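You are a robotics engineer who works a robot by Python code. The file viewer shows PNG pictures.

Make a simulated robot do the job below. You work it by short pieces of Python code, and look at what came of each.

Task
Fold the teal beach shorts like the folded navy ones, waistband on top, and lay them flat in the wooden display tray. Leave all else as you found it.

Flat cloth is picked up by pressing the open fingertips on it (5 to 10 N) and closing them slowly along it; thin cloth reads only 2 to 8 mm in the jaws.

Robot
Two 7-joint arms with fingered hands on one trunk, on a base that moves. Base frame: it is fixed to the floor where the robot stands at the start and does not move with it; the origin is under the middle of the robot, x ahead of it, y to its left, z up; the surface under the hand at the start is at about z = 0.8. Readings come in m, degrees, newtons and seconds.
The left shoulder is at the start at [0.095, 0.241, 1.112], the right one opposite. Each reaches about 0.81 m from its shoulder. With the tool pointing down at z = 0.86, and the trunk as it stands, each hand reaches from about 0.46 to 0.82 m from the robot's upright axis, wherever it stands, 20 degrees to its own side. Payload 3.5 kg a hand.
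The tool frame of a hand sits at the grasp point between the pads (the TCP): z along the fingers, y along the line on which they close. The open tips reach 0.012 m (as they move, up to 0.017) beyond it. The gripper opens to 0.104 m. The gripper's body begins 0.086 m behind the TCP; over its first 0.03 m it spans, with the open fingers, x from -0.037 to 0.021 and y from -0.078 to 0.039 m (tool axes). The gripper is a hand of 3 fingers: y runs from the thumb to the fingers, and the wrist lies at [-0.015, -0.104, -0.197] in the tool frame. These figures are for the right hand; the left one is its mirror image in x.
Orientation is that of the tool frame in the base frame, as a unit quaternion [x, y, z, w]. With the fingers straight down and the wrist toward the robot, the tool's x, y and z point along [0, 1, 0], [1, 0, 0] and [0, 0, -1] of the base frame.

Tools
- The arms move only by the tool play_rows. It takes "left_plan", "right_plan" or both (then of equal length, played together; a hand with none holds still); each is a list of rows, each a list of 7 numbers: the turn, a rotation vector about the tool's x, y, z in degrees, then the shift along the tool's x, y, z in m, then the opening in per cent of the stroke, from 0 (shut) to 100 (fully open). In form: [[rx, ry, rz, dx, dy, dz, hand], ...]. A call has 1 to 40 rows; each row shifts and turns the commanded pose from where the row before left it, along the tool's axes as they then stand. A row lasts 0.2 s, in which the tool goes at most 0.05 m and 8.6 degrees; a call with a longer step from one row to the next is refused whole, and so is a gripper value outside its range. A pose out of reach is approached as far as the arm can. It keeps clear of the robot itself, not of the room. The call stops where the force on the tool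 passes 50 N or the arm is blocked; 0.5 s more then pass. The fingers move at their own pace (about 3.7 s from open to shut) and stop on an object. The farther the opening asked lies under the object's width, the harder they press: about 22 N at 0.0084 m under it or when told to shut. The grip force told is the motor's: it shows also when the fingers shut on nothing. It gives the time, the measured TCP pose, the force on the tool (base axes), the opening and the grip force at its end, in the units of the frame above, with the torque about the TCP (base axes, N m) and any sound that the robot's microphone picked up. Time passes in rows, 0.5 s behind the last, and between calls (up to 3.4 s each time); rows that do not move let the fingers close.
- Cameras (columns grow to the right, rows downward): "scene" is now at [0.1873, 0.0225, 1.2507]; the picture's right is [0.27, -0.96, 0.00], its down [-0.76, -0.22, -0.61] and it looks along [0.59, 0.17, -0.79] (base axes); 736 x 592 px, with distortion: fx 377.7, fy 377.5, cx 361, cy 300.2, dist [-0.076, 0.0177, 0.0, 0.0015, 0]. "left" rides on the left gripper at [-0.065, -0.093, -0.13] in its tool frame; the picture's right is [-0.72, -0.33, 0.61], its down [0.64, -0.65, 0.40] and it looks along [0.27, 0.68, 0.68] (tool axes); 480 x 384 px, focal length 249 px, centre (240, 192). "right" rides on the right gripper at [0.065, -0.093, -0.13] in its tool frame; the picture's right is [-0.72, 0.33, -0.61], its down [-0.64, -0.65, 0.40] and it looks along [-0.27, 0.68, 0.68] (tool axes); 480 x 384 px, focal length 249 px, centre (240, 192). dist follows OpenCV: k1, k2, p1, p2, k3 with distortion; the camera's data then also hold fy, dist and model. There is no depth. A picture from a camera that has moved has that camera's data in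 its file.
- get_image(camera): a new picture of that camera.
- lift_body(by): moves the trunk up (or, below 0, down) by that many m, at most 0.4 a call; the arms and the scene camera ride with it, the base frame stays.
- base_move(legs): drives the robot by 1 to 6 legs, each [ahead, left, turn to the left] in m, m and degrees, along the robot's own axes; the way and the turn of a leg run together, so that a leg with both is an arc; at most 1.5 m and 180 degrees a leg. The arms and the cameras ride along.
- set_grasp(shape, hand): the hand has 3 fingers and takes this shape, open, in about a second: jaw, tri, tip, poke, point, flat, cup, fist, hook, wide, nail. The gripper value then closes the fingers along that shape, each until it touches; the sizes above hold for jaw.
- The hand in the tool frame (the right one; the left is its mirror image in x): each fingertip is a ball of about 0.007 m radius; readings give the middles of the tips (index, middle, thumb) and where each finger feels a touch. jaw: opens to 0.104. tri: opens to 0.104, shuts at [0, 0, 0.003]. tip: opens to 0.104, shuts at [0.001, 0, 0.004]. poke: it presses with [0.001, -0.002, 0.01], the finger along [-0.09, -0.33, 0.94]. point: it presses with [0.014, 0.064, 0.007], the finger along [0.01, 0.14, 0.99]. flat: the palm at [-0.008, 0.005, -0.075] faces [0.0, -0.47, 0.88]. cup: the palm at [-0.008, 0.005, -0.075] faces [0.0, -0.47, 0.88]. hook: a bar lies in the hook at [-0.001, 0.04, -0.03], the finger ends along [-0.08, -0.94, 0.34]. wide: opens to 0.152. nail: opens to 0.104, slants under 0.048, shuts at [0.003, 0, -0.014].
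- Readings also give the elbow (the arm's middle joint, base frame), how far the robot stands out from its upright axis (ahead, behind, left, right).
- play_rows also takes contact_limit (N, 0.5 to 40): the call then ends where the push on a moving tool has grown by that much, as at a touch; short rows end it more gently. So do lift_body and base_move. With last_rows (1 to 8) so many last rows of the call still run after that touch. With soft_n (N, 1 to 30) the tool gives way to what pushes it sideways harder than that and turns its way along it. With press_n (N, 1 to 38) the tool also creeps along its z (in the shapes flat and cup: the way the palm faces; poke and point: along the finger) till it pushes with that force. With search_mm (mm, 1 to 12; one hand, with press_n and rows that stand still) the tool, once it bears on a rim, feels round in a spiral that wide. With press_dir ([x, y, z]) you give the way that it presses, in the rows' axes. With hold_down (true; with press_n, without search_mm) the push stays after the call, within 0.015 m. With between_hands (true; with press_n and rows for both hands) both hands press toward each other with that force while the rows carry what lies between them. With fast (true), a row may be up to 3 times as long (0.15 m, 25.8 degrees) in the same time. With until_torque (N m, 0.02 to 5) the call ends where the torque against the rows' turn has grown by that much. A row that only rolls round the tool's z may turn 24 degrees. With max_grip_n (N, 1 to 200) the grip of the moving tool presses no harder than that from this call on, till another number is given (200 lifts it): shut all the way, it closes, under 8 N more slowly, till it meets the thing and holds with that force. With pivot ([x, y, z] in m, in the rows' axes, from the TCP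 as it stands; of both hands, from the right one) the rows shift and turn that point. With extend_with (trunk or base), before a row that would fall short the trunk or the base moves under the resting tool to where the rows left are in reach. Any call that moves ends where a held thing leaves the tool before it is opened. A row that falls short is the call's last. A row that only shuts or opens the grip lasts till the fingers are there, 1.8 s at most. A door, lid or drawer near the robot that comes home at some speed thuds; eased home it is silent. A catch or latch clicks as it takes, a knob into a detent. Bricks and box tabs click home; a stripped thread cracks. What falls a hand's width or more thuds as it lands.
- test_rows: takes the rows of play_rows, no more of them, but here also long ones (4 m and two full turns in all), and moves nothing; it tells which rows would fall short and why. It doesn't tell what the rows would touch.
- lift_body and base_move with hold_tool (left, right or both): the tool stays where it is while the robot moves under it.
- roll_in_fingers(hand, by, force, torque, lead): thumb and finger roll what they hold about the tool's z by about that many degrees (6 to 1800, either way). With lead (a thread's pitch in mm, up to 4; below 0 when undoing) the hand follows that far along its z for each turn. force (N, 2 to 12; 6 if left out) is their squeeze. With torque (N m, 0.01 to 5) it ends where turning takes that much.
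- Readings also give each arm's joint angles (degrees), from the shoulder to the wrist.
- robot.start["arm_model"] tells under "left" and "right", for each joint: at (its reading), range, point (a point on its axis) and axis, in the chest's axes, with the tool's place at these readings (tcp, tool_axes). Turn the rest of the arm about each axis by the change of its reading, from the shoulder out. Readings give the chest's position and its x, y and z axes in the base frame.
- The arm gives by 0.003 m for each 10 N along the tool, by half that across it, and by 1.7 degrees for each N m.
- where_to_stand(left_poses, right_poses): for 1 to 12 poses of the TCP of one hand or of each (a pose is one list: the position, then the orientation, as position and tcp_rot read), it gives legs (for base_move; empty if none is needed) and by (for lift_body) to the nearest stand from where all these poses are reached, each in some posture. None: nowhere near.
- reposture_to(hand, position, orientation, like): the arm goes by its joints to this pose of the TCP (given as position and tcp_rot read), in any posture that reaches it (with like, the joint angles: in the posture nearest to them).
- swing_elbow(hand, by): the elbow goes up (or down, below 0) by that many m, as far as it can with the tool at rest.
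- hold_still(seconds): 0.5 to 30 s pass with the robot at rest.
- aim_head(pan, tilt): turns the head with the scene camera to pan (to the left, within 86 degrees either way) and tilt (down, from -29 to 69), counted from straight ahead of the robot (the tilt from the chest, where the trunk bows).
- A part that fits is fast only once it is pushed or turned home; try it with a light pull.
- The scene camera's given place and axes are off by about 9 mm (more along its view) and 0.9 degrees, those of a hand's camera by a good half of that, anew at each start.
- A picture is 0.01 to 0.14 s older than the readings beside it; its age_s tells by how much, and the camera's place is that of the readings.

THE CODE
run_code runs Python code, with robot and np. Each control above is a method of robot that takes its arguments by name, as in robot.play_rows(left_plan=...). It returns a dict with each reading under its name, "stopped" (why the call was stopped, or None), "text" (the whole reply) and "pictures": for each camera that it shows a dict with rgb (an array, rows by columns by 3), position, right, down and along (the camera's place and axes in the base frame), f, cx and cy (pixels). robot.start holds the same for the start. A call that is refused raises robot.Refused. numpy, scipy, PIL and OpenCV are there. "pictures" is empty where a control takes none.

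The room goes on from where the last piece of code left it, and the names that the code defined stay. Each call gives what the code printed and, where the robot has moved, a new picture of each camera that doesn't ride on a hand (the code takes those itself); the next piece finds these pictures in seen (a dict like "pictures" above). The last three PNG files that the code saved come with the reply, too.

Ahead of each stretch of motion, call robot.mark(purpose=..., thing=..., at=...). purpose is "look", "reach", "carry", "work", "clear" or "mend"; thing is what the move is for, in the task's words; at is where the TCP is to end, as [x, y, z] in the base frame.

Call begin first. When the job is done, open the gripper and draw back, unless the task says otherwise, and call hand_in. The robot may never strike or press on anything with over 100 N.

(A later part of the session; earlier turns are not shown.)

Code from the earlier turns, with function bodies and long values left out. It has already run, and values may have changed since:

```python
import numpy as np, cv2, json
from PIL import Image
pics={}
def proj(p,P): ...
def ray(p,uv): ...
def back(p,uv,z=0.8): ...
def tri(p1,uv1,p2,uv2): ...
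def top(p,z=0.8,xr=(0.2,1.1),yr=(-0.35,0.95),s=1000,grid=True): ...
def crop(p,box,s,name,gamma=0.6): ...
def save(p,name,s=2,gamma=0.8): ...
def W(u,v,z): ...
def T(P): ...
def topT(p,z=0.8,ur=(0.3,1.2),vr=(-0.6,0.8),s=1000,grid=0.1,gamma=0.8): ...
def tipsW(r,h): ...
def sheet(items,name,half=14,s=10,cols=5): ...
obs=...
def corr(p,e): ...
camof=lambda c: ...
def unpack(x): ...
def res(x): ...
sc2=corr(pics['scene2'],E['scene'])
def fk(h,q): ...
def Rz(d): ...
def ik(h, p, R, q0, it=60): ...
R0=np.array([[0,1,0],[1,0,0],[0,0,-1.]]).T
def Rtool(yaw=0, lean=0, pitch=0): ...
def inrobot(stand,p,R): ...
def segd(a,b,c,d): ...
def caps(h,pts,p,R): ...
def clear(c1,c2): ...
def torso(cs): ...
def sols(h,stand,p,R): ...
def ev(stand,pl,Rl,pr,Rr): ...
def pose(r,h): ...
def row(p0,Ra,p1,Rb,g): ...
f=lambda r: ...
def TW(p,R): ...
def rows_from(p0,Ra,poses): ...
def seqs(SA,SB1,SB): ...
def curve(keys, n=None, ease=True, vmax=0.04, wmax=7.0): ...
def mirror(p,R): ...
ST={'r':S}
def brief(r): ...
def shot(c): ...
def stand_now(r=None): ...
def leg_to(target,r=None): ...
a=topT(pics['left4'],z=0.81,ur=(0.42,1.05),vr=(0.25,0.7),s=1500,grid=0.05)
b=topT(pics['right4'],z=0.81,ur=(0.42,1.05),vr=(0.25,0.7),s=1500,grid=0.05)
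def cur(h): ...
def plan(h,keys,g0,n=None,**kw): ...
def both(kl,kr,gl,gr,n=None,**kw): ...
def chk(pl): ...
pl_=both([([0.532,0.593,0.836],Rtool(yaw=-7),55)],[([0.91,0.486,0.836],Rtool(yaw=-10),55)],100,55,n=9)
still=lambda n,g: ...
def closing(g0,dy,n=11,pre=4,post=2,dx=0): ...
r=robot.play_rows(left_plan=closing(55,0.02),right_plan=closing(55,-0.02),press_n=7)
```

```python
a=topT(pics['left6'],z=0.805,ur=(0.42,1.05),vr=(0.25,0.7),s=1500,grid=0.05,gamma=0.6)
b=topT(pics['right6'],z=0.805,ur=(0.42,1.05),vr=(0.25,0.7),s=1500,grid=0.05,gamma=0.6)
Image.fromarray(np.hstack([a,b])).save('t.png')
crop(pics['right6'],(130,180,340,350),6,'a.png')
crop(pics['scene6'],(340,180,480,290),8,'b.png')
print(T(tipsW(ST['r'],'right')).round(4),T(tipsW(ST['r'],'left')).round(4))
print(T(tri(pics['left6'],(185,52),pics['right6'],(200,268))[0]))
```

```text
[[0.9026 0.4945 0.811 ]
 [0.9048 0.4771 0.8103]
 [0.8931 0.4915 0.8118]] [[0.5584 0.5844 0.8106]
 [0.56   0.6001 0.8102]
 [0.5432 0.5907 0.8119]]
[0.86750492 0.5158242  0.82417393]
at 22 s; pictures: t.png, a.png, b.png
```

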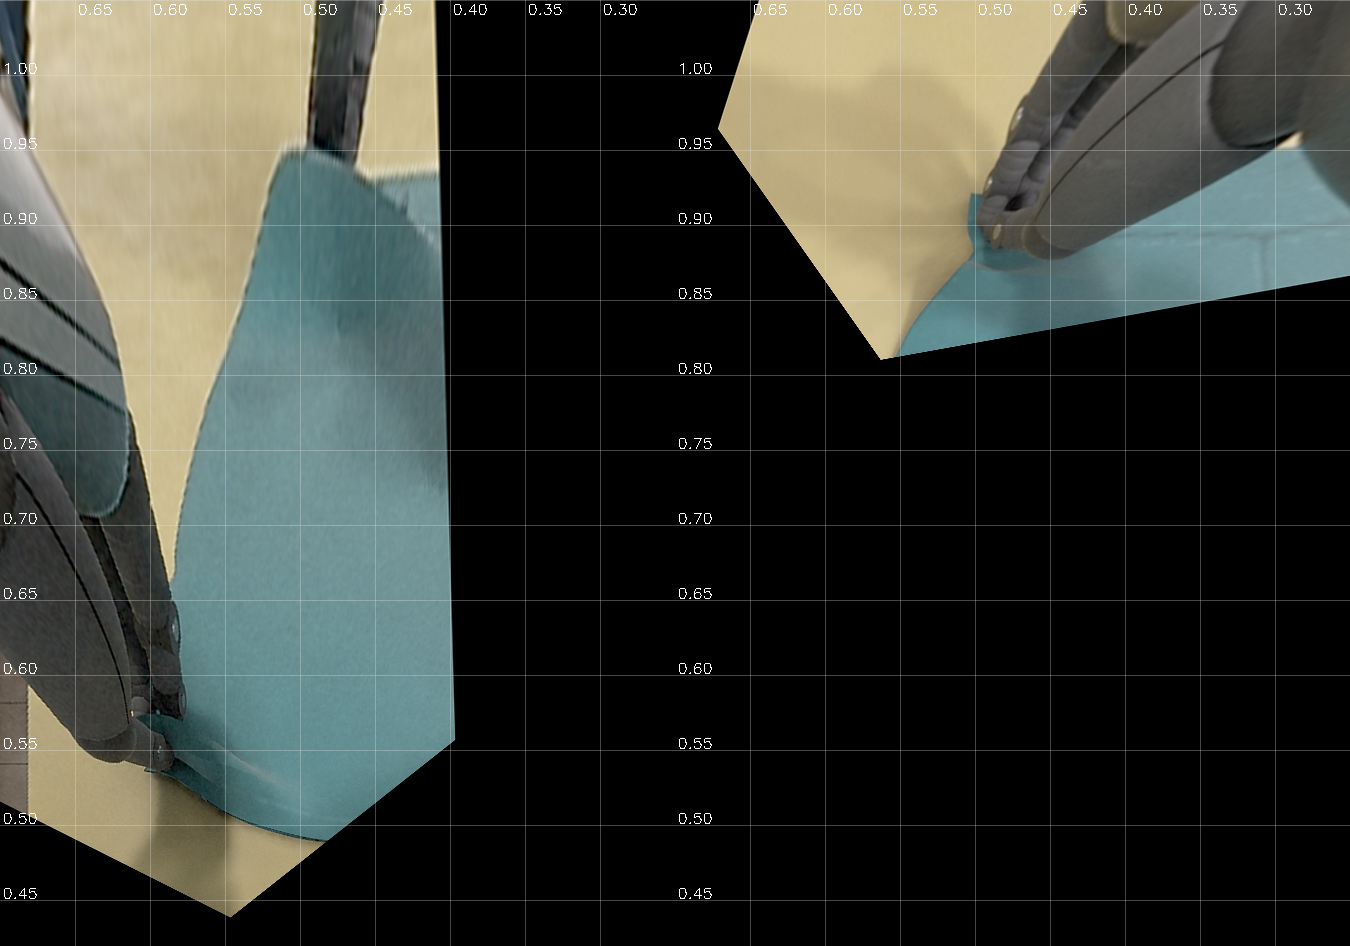

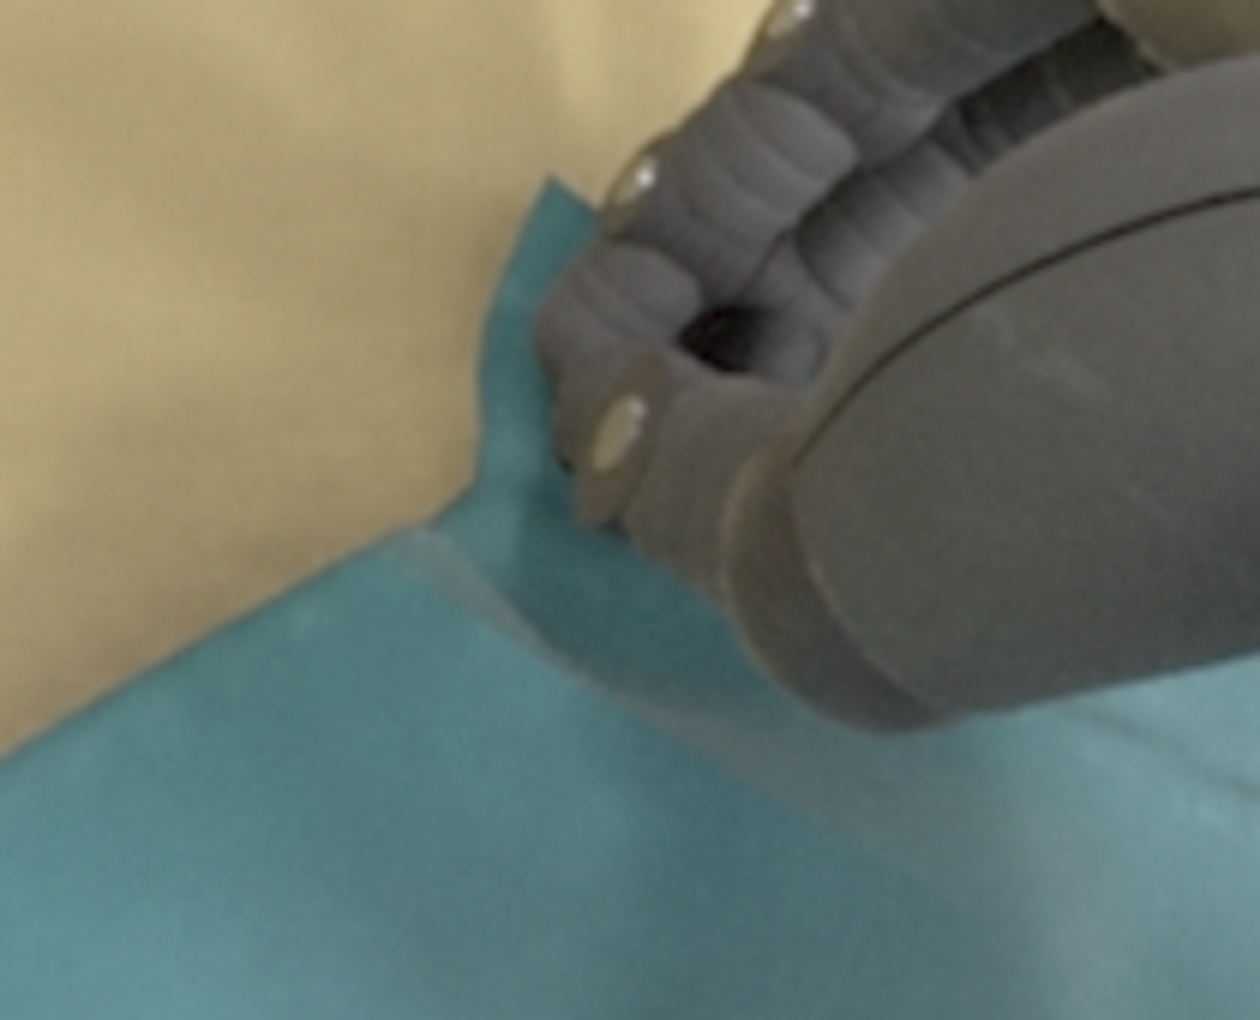

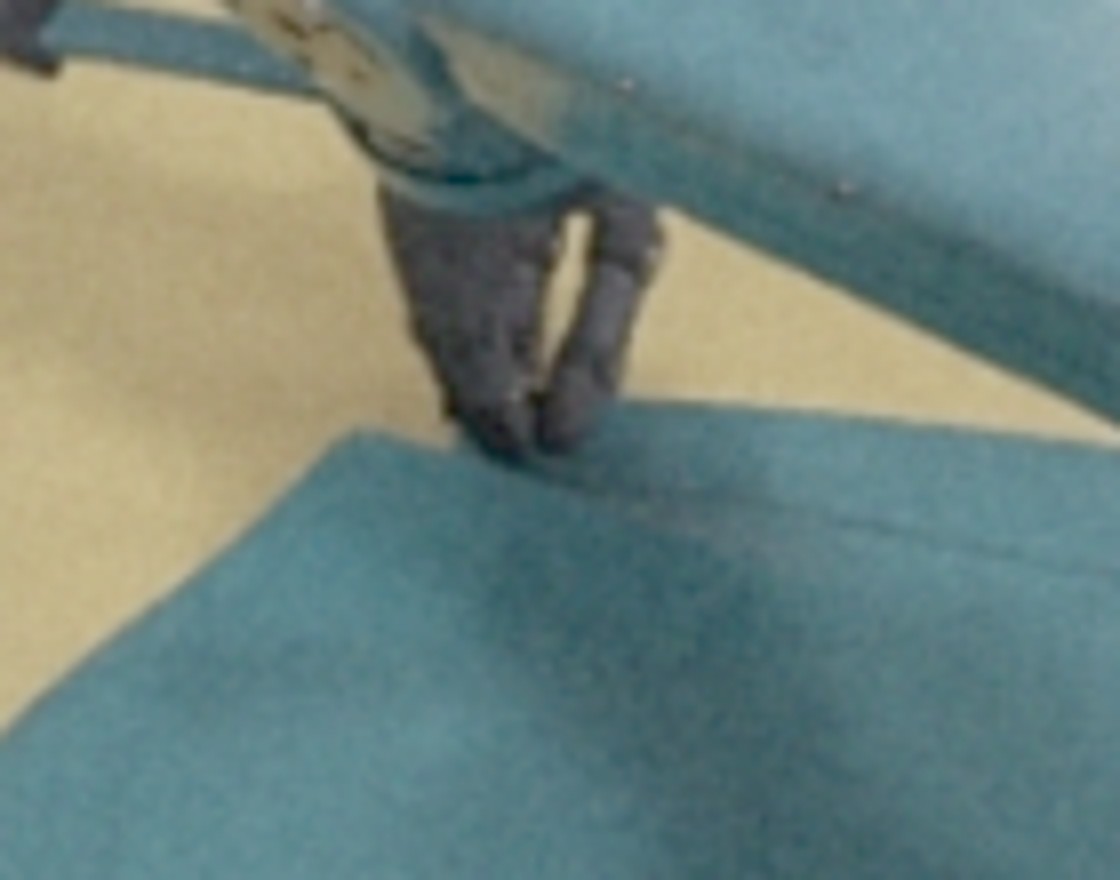

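```python
robot.mark(purpose='mend',thing='teal beach shorts',at=list(TW([0.868,0.502,0.812],R0)[0].round(3)))
p,R=cur('right')
k1=TW([0.893,0.491,0.83],Rtool(yaw=-10)); k2=TW([0.868,0.502,0.842],Rtool(yaw=-16,pitch=2))
c=curve([(p,R,13),(*k1,25),(*k2,62)],n=9)
c=[(a,b,g) for (a,b,_),g in zip(c,[14,20,26,32,38,44,50,56,62])]
pl_=dict(right_plan=rows_from(p,R,c),left_plan=still(9,0))
assert chk(pl_)
r=robot.play_rows(**pl_); brief(r); print(r['left_fingertips'],r['right_fingertips'])
for c in('scene','left','right'): pics[c+'7']=shot(c)
save(pics['left7'],'l.png');save(pics['right7'],'r.png')
b=topT(pics['right7'],z=0.807,ur=(0.75,1.05),vr=(0.25,0.7),s=2000,grid=0.05,gamma=0.6)
Image.fromarray(b).save('t.png')
```

```text
every row is in reach
t 24.3 stopped None base [0.0095, 0.2977, 65.5] T [0.134 0.266]
  left [0.5482 0.5902 0.8132] F [0.2, -1.1, 4.8] open 0.0073 grip 21.4 q [75.6, 22.4, -76.3, 99.6, 49.5, -63.1, 28.5]
  right [0.8687 0.5014 0.8409] F [0.4, 0.0, -0.2] open 0.0645 grip 0.2 q [84.8, 19.9, -67.9, 51.9, 28.9, -87.8, 84.7]
[[-0.0031, 0.0101, 0.0039], [0.0119, 0.0081, 0.0019], [0.0025, -0.0047, 0.0001]] [[0.0063, 0.039, 0.0041], [-0.0105, 0.0391, 0.0038], [0.0001, -0.04, 0.0027]]
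at 24 s; pictures: scene, l.png, r.png, t.png
```

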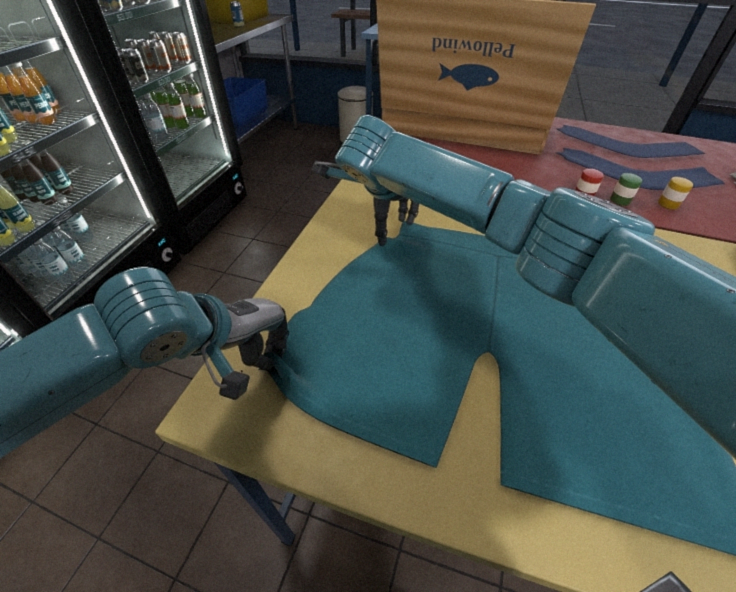

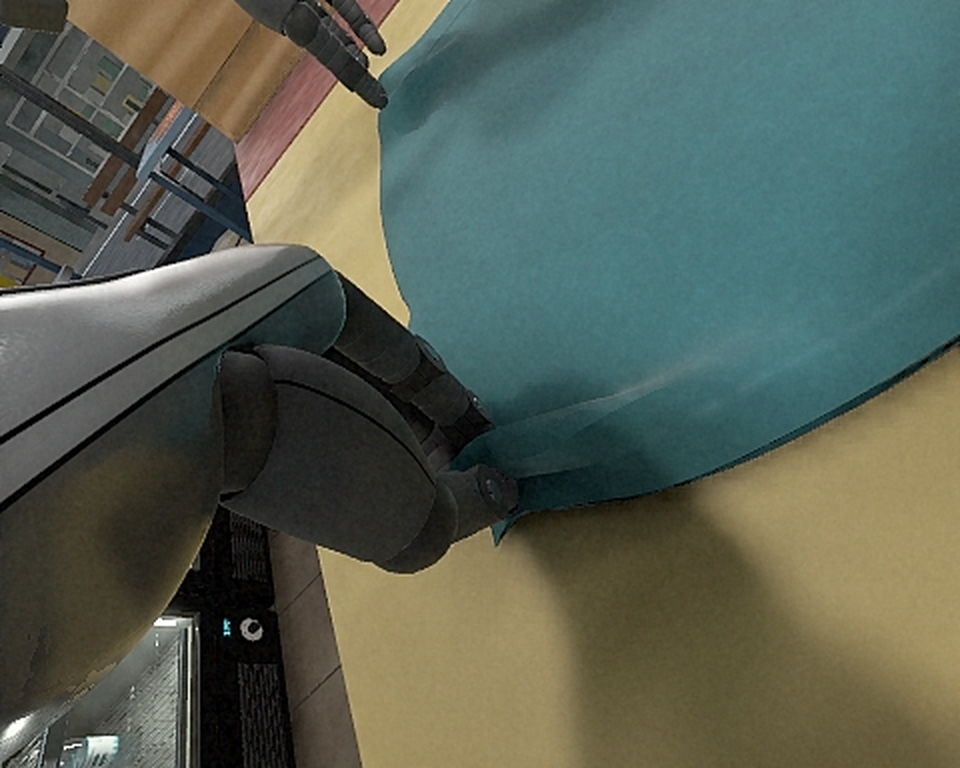

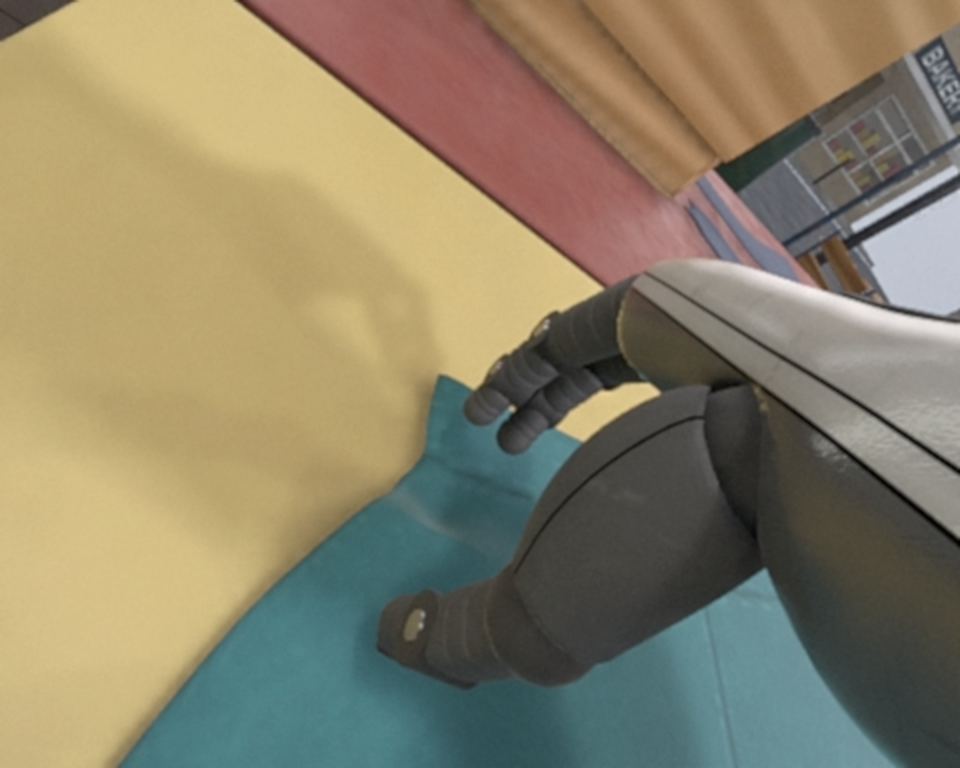

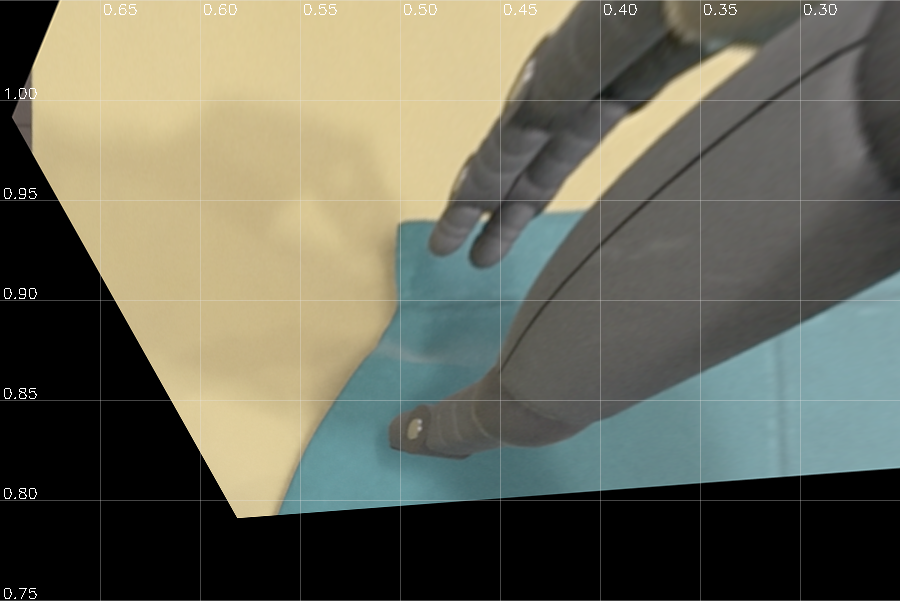

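```python
robot.mark(purpose='reach',thing='teal beach shorts',at=list(TW([0.852,0.506,0.812],R0)[0].round(3)))
rows=plan('right',[([0.868,0.502,0.818],Rtool(yaw=-16,pitch=2),62)],62,n=3)
r=robot.play_rows(right_plan=rows); brief(r)
rows=closing(62,-0.016,n=12,pre=6,post=2)
for x in rows[6:19]: x[5]=0.0002
r=robot.play_rows(right_plan=rows,press_n=8); brief(r); print(r['left_fingertips'],r['right_fingertips'])
for c in('scene','left','right'): pics[c+'8']=shot(c)
save(pics['left8'],'l.png');save(pics['right8'],'r.png')
```

```text
t 25.2 stopped None base [0.0095, 0.2977, 65.5] T [0.134 0.266]
  left [0.5482 0.5902 0.8132] F [-0.3, -1.0, 4.6] open 0.0073 grip 22.0 q [75.6, 22.4, -76.3, 99.6, 49.5, -63.1, 28.5]
  right [0.8675 0.5026 0.8178] F [0.3, 0.0, 0.1] open 0.0648 grip 0.0 q [82.7, 18.9, -68.3, 50.1, 27.4, -85.5, 86.5]
t 29.9 stopped None base [0.0095, 0.2977, 65.5] T [0.134 0.266]
  left [0.5479 0.5906 0.8133] F [0.6, -0.1, 3.9] open 0.0073 grip 22.1 q [75.6, 22.4, -76.3, 99.6, 49.4, -63.1, 28.5]
  right [0.8543 0.5072 0.811 ] F [2.3, 0.2, 9.4] open 0.0118 grip 21.4 q [81.2, 18.8, -68.3, 53.0, 26.1, -86.9, 88.8]
[[-0.0029, 0.0099, 0.0049], [0.0119, 0.0081, 0.0019], [0.0025, -0.0047, 0.0001]] [[0.0048, 0.0118, 0.0033], [-0.011, 0.0112, 0.0023], [0.0007, -0.0028, 0.0]]
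at 30 s; pictures: scene, l.png, r.png
```

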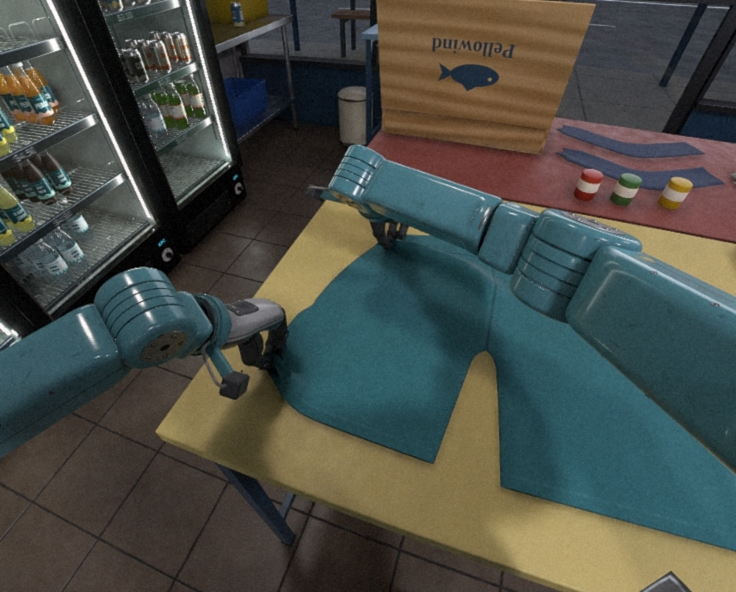

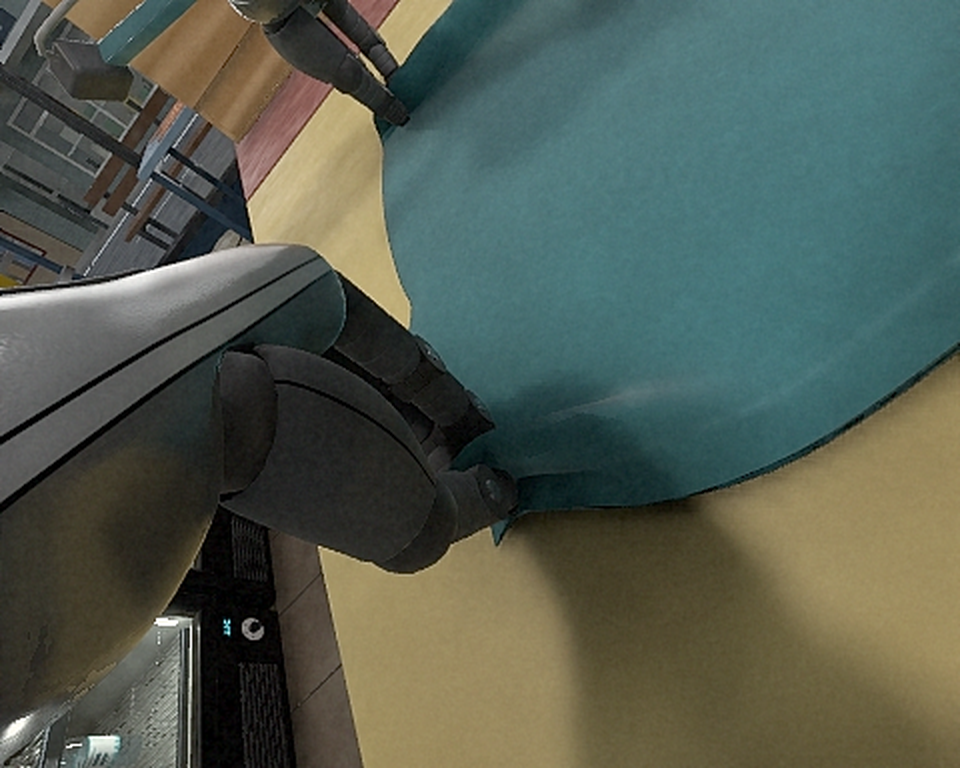

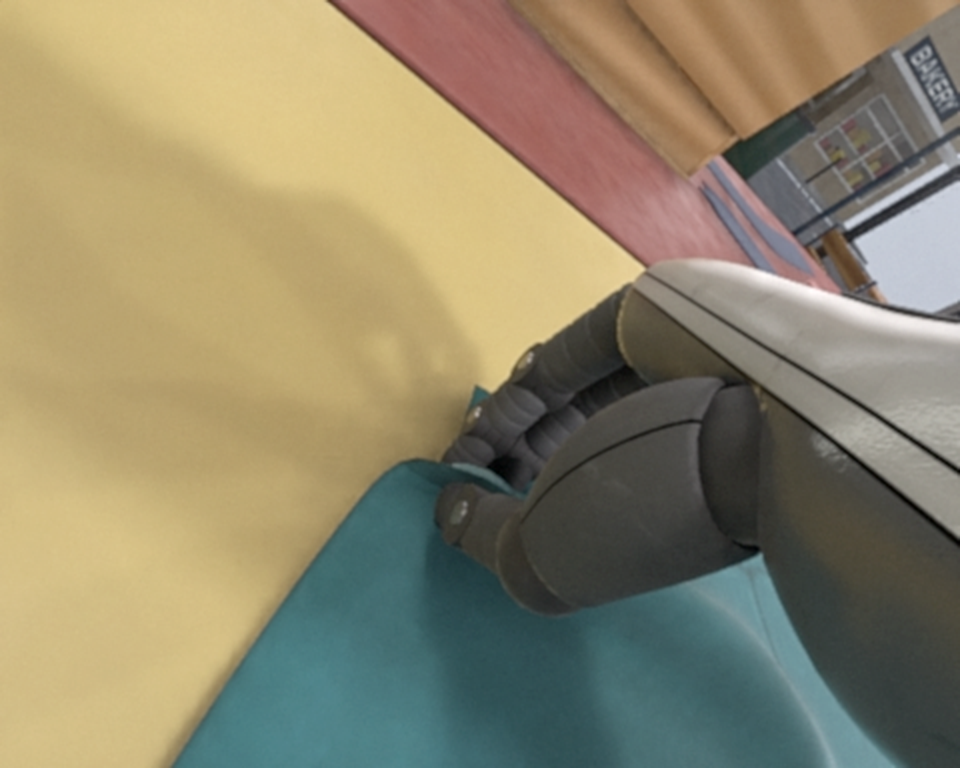

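```python
Image.fromarray(topT(pics['scene8'],z=0.805,ur=(0.38,1.05),vr=(-0.1,0.7),s=1300,grid=0.05)).save('t0.png')
robot.mark(purpose='work',thing='teal beach shorts',at=list(TW([0.555,0.46,1.035],R0)[0].round(3)))
kl=[([0.549,0.586,0.85],Rtool(yaw=-7),0),([0.552,0.566,0.915],Rtool(yaw=-7),0),([0.556,0.52,0.985],Rtool(yaw=-7),0),([0.56,0.462,1.03],Rtool(yaw=-7),0)]
kr=[([0.854,0.504,0.84],Rtool(yaw=-15,pitch=2),0),([0.854,0.492,0.88],Rtool(yaw=-11,lean=4),0),([0.854,0.468,0.92],Rtool(yaw=-6,lean=10),0),([0.854,0.435,0.952],Rtool(yaw=0,lean=16),0)]
pl_=both(kl,kr,0,0,n=16)
assert chk(pl_)
r=robot.play_rows(**pl_); brief(r); print(r['left_fingertips'],r['right_fingertips'])
for c in('scene','left','right'): pics[c+'9']=shot(c)
save(pics['left9'],'l.png');save(pics['right9'],'r.png')
```

```text
every row is in reach
t 33.5 stopped None base [0.0095, 0.2977, 65.5] T [0.134 0.266]
  left [0.561  0.4623 1.0269] F [0.1, 0.6, -0.6] open 0.007 grip 22.5 q [99.4, 1.1, -66.0, 99.1, 63.7, -88.8, 44.6]
  right [0.8543 0.4347 0.9467] F [0.3, 0.5, -1.6] open 0.008 grip 21.8 q [79.9, 48.3, -53.2, 91.5, 43.3, -85.8, 77.0]
[[-0.0029, 0.0099, 0.0049], [0.0108, 0.0078, 0.0018], [0.002, -0.0052, 0.0002]] [[0.006, 0.0112, 0.0033], [-0.0102, 0.0096, 0.002], [0.0007, -0.0033, 0.0016]]
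at 34 s; pictures: scene, t0.png, l.png, r.png
```

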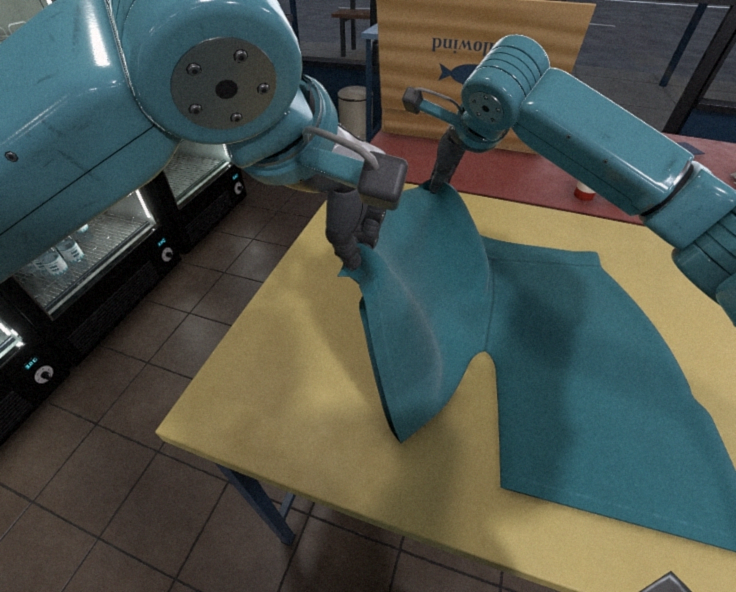

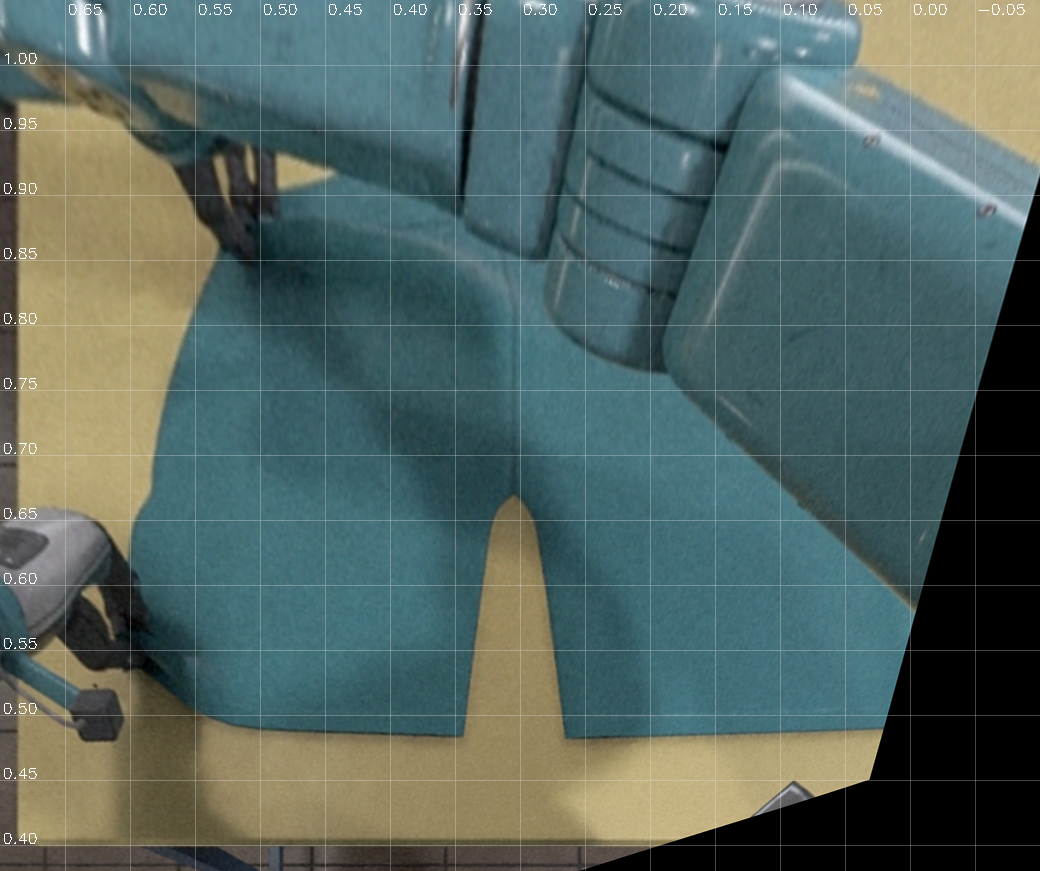

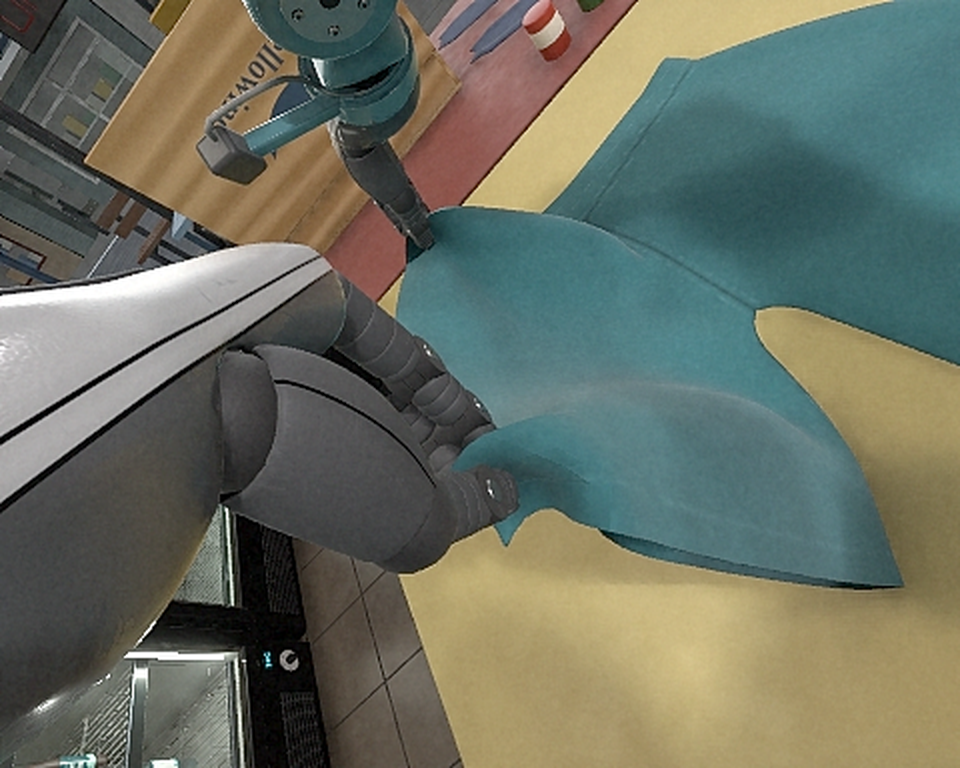

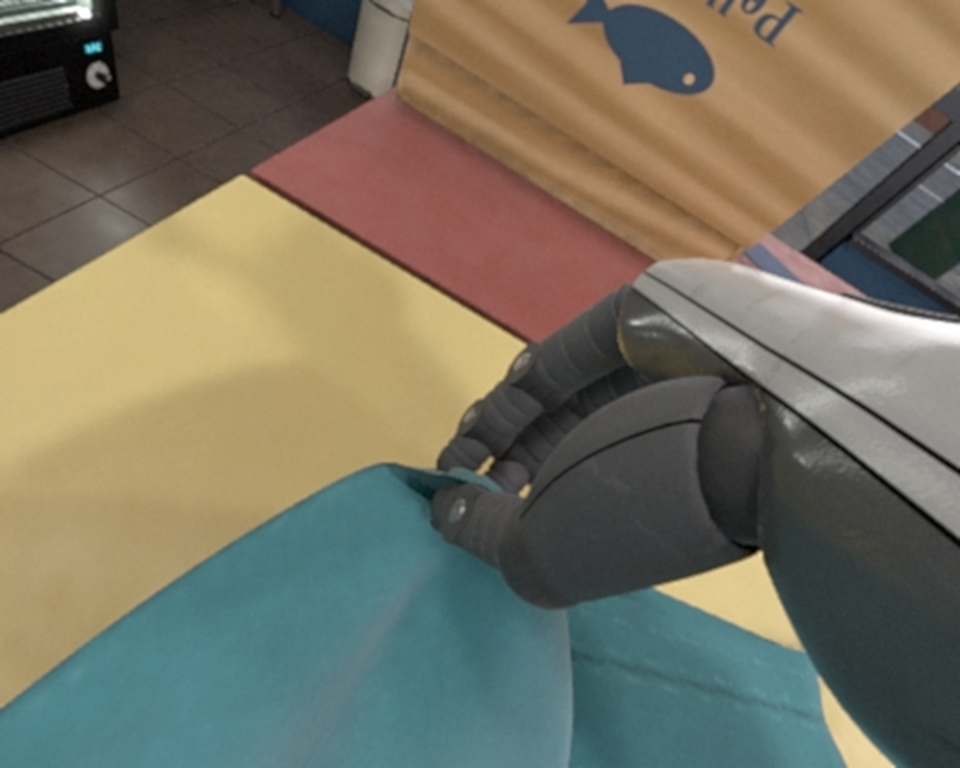

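```python
def emu(h,keys,shift):  # keys in table frame as seen after a base shift (u,v)
    return [(np.array(k[0])-[shift[0],shift[1],0],k[1],k[2]) for k in keys]
kl=[([0.56,0.13,1.025],Rtool(yaw=-5),0),([0.557,0.07,0.97],Rtool(yaw=-3,lean=4),0),([0.553,0.035,0.91],Rtool(yaw=0,lean=8),0),([0.55,0.02,0.845],Rtool(yaw=0,lean=12),0)]
kr=[([0.854,0.16,0.935],Rtool(yaw=3,lean=23),0),([0.854,0.135,0.91],Rtool(yaw=6,lean=30),0),([0.854,0.115,0.88],Rtool(yaw=8,lean=38),0),([0.854,0.10,0.845],Rtool(yaw=10,lean=45),0)]
for sh in [(0,-0.26),(-0.04,-0.26),(0,-0.30),(0,-0.36),(-0.04,-0.36),(-0.03,-0.40)]:
    print(sh,end=' '); chk(both(emu('left',kl,sh),emu('right',kr,sh),0,0,n=12))
    s=stand_now(); r=ev((s[0]+sh[0],s[1]+sh[1],s[2]),kl[-1][0],kl[-1][1],kr[-1][0],kr[-1][1]); print('    ',f(r))
```

```text
(0, -0.26) left hand would fall short: row 8, 9, 10, 11, 12 (row 8: joint 2 at its end (1 is at the shoulder); short by 0.013 m and 1.0 degrees; no clear posture reaches the last pose from here; it does with the base -0.071 m ahead and -0.071 to the left; it does with the tool turned by [-5.0, -14.0, -2.0] degrees about the base axes; with extend_with the robot looks for a place from which the rows are in reach)
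     None
(-0.04, -0.26) left hand would fall short: row 8, 9, 10, 11, 12 (row 8: joint 2 at its end (1 is at the shoulder); short by 0.032 m and 2.0 degrees; no clear posture reaches the last pose from here; it does with the base -0.071 m ahead and -0.071 to the left; it does with the tool turned by [12.0, -27.0, -6.0] degrees about the base axes; with extend_with the robot looks for a place from which the rows are in reach)
     None
(0, -0.3) left hand would fall short: row 11 (row 11: joint 2 at its end (1 is at the shoulder); short by 0.015 m and 1.0 degrees; the last pose is in reach with the trunk moved by 0.05 m; with extend_with the robot looks for a place from which the rows are in reach)
     None
(0, -0.36) every row is in reach
     0.036
(-0.04, -0.36) every row is in reach
     0.081
(-0.03, -0.4) every row is in reach
     0.035
at 34 s; pictures: scene
```

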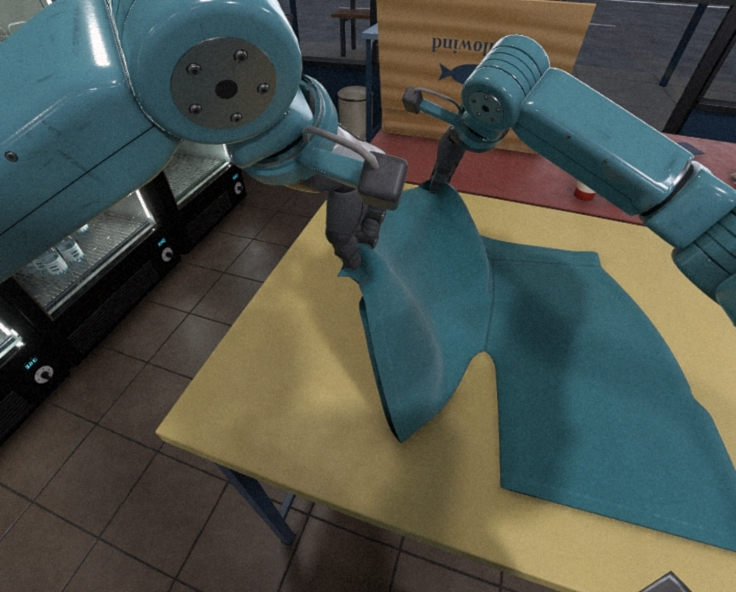

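```python
s=stand_now()
robot.mark(purpose='work',thing='teal beach shorts',at=list(TW([0.561,0.215,1.027],R0)[0].round(3)))
r=robot.base_move(legs=[leg_to((s[0],s[1]-0.245,s[2]))]); brief(r); print(stand_now())
for c in('scene','left','right'): pics[c+'10']=shot(c)
Image.fromarray(topT(pics['scene10'],z=0.805,ur=(0.38,1.05),vr=(-0.2,0.6),s=1300,grid=0.05)).save('t0.png')
save(pics['left10'],'l.png');save(pics['right10'],'r.png')
```

```text
t 35.9 stopped None base [0.116, 0.0787, 65.3] T [0.138 0.022]
  left [0.5625 0.2205 1.0267] F [-0.2, 0.1, 0.0] open 0.007 grip 22.2 q [99.3, 1.1, -66.0, 99.1, 63.7, -88.7, 44.5]
  right [0.8558 0.193  0.9464] F [0.1, 0.5, -1.9] open 0.008 grip 21.7 q [79.9, 48.2, -53.2, 91.3, 43.2, -85.8, 77.0]
(np.float64(0.13839176049524443), np.float64(0.022302704477863217), 40.3)
at 36 s; pictures: scene, t0.png, l.png, r.png
```

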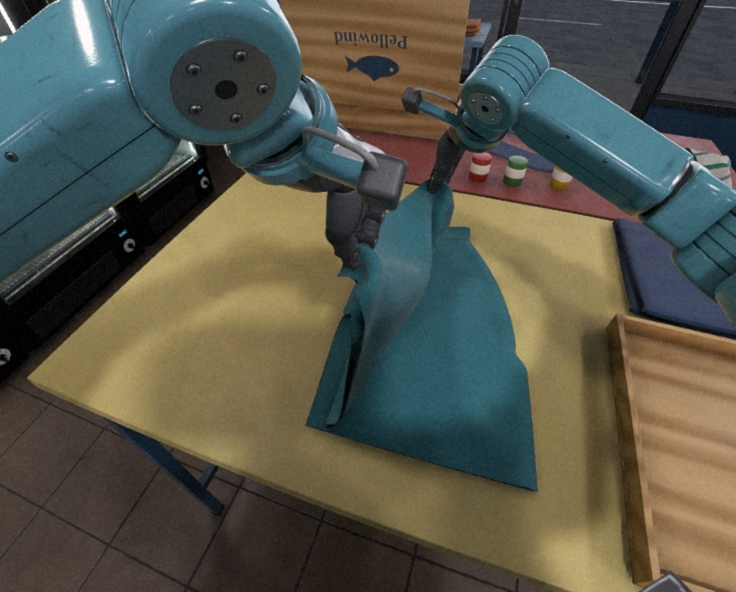

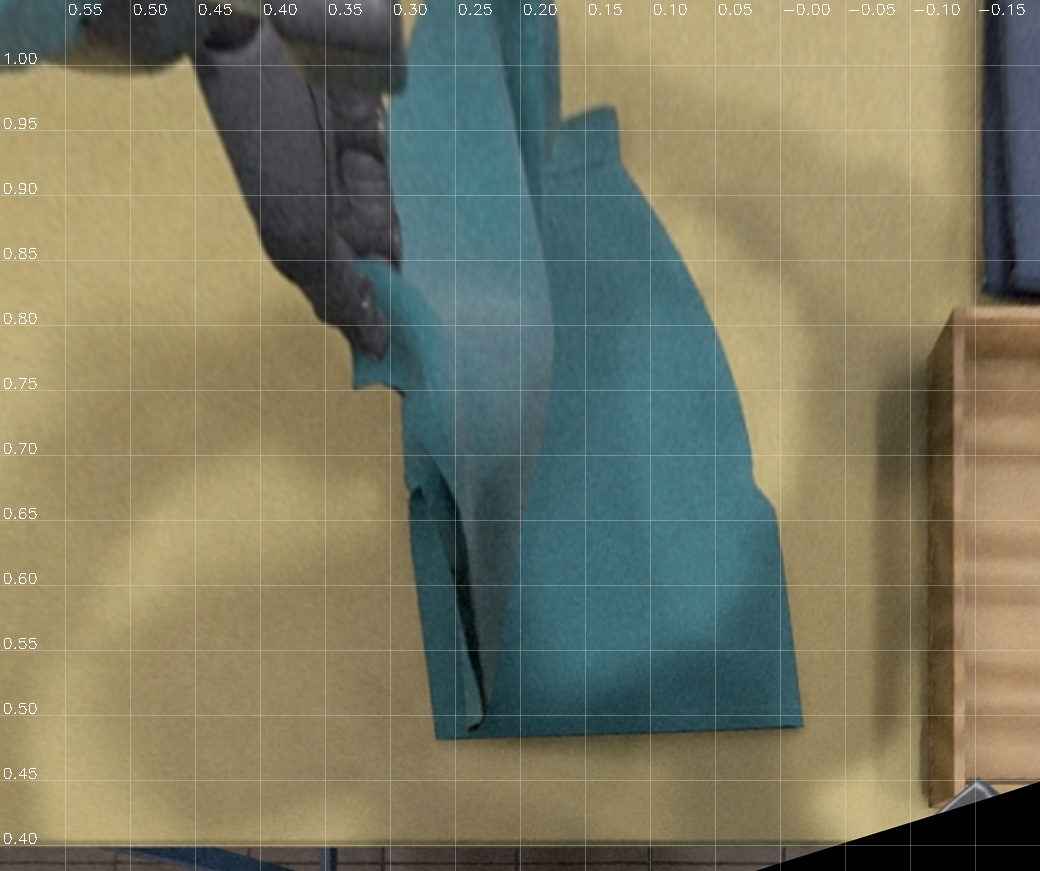

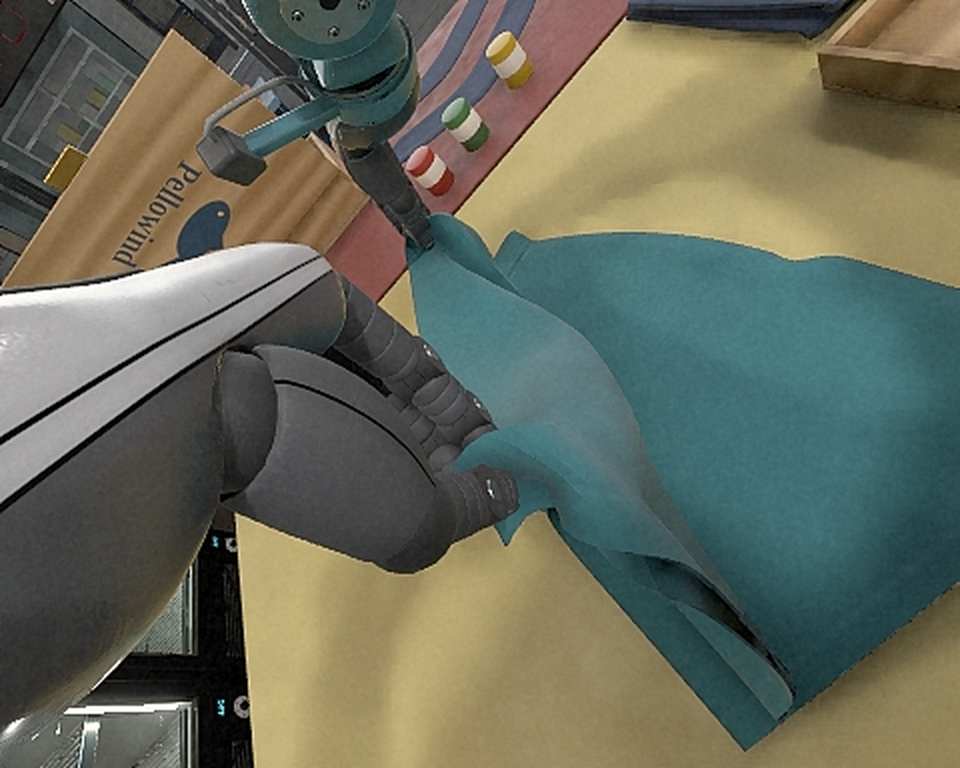

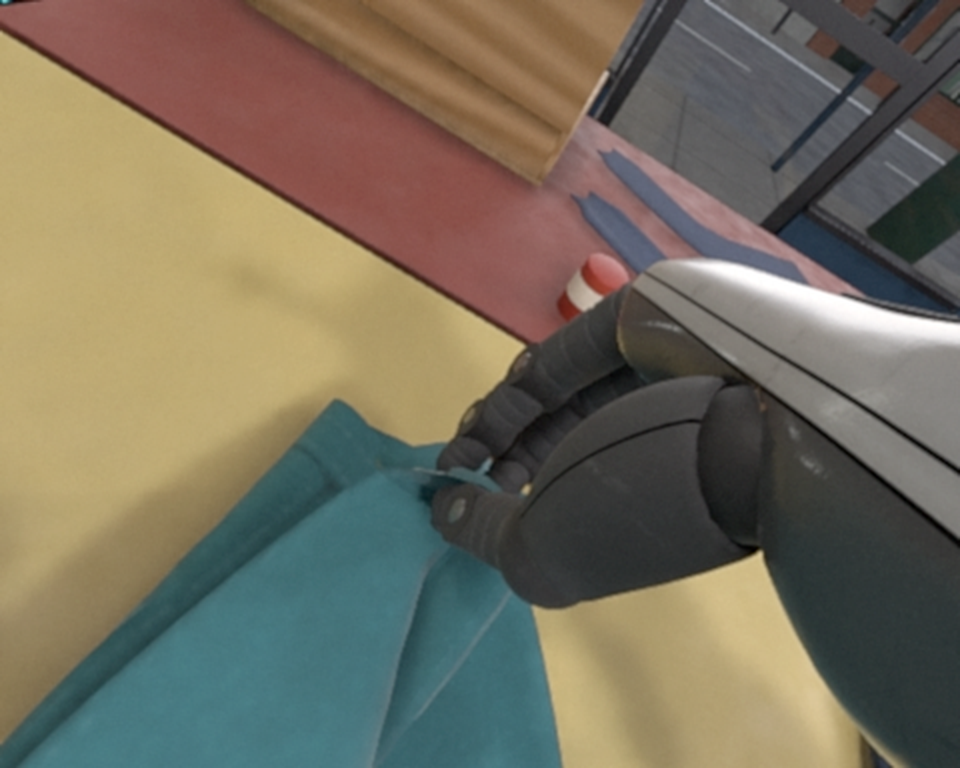

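```python
print('tip',T(tri(pics['scene10'],(329,425),pics['left10'],(390,360))[0]).round(3))
print('fold top',T(tri(pics['scene10'],(329,425),pics['left10'],(390,360))[0]).round(3), T(back(pics['right10'],[(168,200)],0.815)).round(3))
s=stand_now()
robot.mark(purpose='work',thing='teal beach shorts',at=list(TW([0.556,0.09,0.90],R0)[0].round(3)))
r=robot.base_move(legs=[leg_to((0.105,-0.08,s[2]))],hold_tool='both'); brief(r); print(stand_now())
assert r['stopped'] is None
kl=[([0.56,0.18,0.975],Rtool(yaw=-6,lean=4),0),([0.558,0.135,0.93],Rtool(yaw=-4,lean=10),0),([0.556,0.09,0.895],Rtool(yaw=-2,lean=16),0)]
kr=[([0.856,0.178,0.925],Rtool(yaw=3,lean=25),0),([0.857,0.165,0.905],Rtool(yaw=6,lean=35),0),([0.858,0.152,0.885],Rtool(yaw=9,lean=45),0)]
pl_=both(kl,kr,0,0,n=12)
assert chk(pl_)
r=robot.play_rows(**pl_); brief(r)
def look(tag,z=0.808,ur=(0.38,1.05),vr=(-0.2,0.5),s=1400):
    for c in('scene','left','right'): pics[c+tag]=shot(c)
    Image.fromarray(topT(pics['scene'+tag],z=z,ur=ur,vr=vr,s=s,grid=0.05,gamma=0.65)).save('t0.png')
    save(pics['left'+tag],'l.png',gamma=0.65);save(pics['right'+tag],'r.png',gamma=0.65)
look('11')
```

```text
tip [0.482 0.232 0.828]
fold top [0.482 0.232 0.828] [[0.948 0.267 0.815]]
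t 39.6 stopped None base [0.133, -0.0266, 65.5] T [ 0.109 -0.08 ]
  left [0.5648 0.2218 1.0268] F [0.4, 0.1, 0.1] open 0.007 grip 22.0 q [97.8, 8.2, -62.8, 87.1, 67.0, -83.4, 26.0]
  right [0.8581 0.1936 0.9462] F [0.4, 0.2, -1.4] open 0.008 grip 21.2 q [88.7, 26.7, -56.2, 59.7, 37.1, -78.6, 69.9]
(np.float64(0.10929728991357185), np.float64(-0.08031601594668791), 40.5)
every row is in reach
t 42.6 stopped None base [0.133, -0.0267, 65.5] T [ 0.109 -0.08 ]
  left [0.556  0.09   0.8955] F [0.6, -0.2, 0.3] open 0.007 grip 22.1 q [96.9, -10.6, -89.9, 92.9, 46.0, -85.6, 56.7]
  right [0.8575 0.1521 0.8847] F [0.7, 2.3, -3.3] open 0.007 grip 22.5 q [60.3, 47.0, -44.4, 82.1, 40.4, -40.3, 77.9]
at 43 s; pictures: scene, t0.png, l.png, r.png
```

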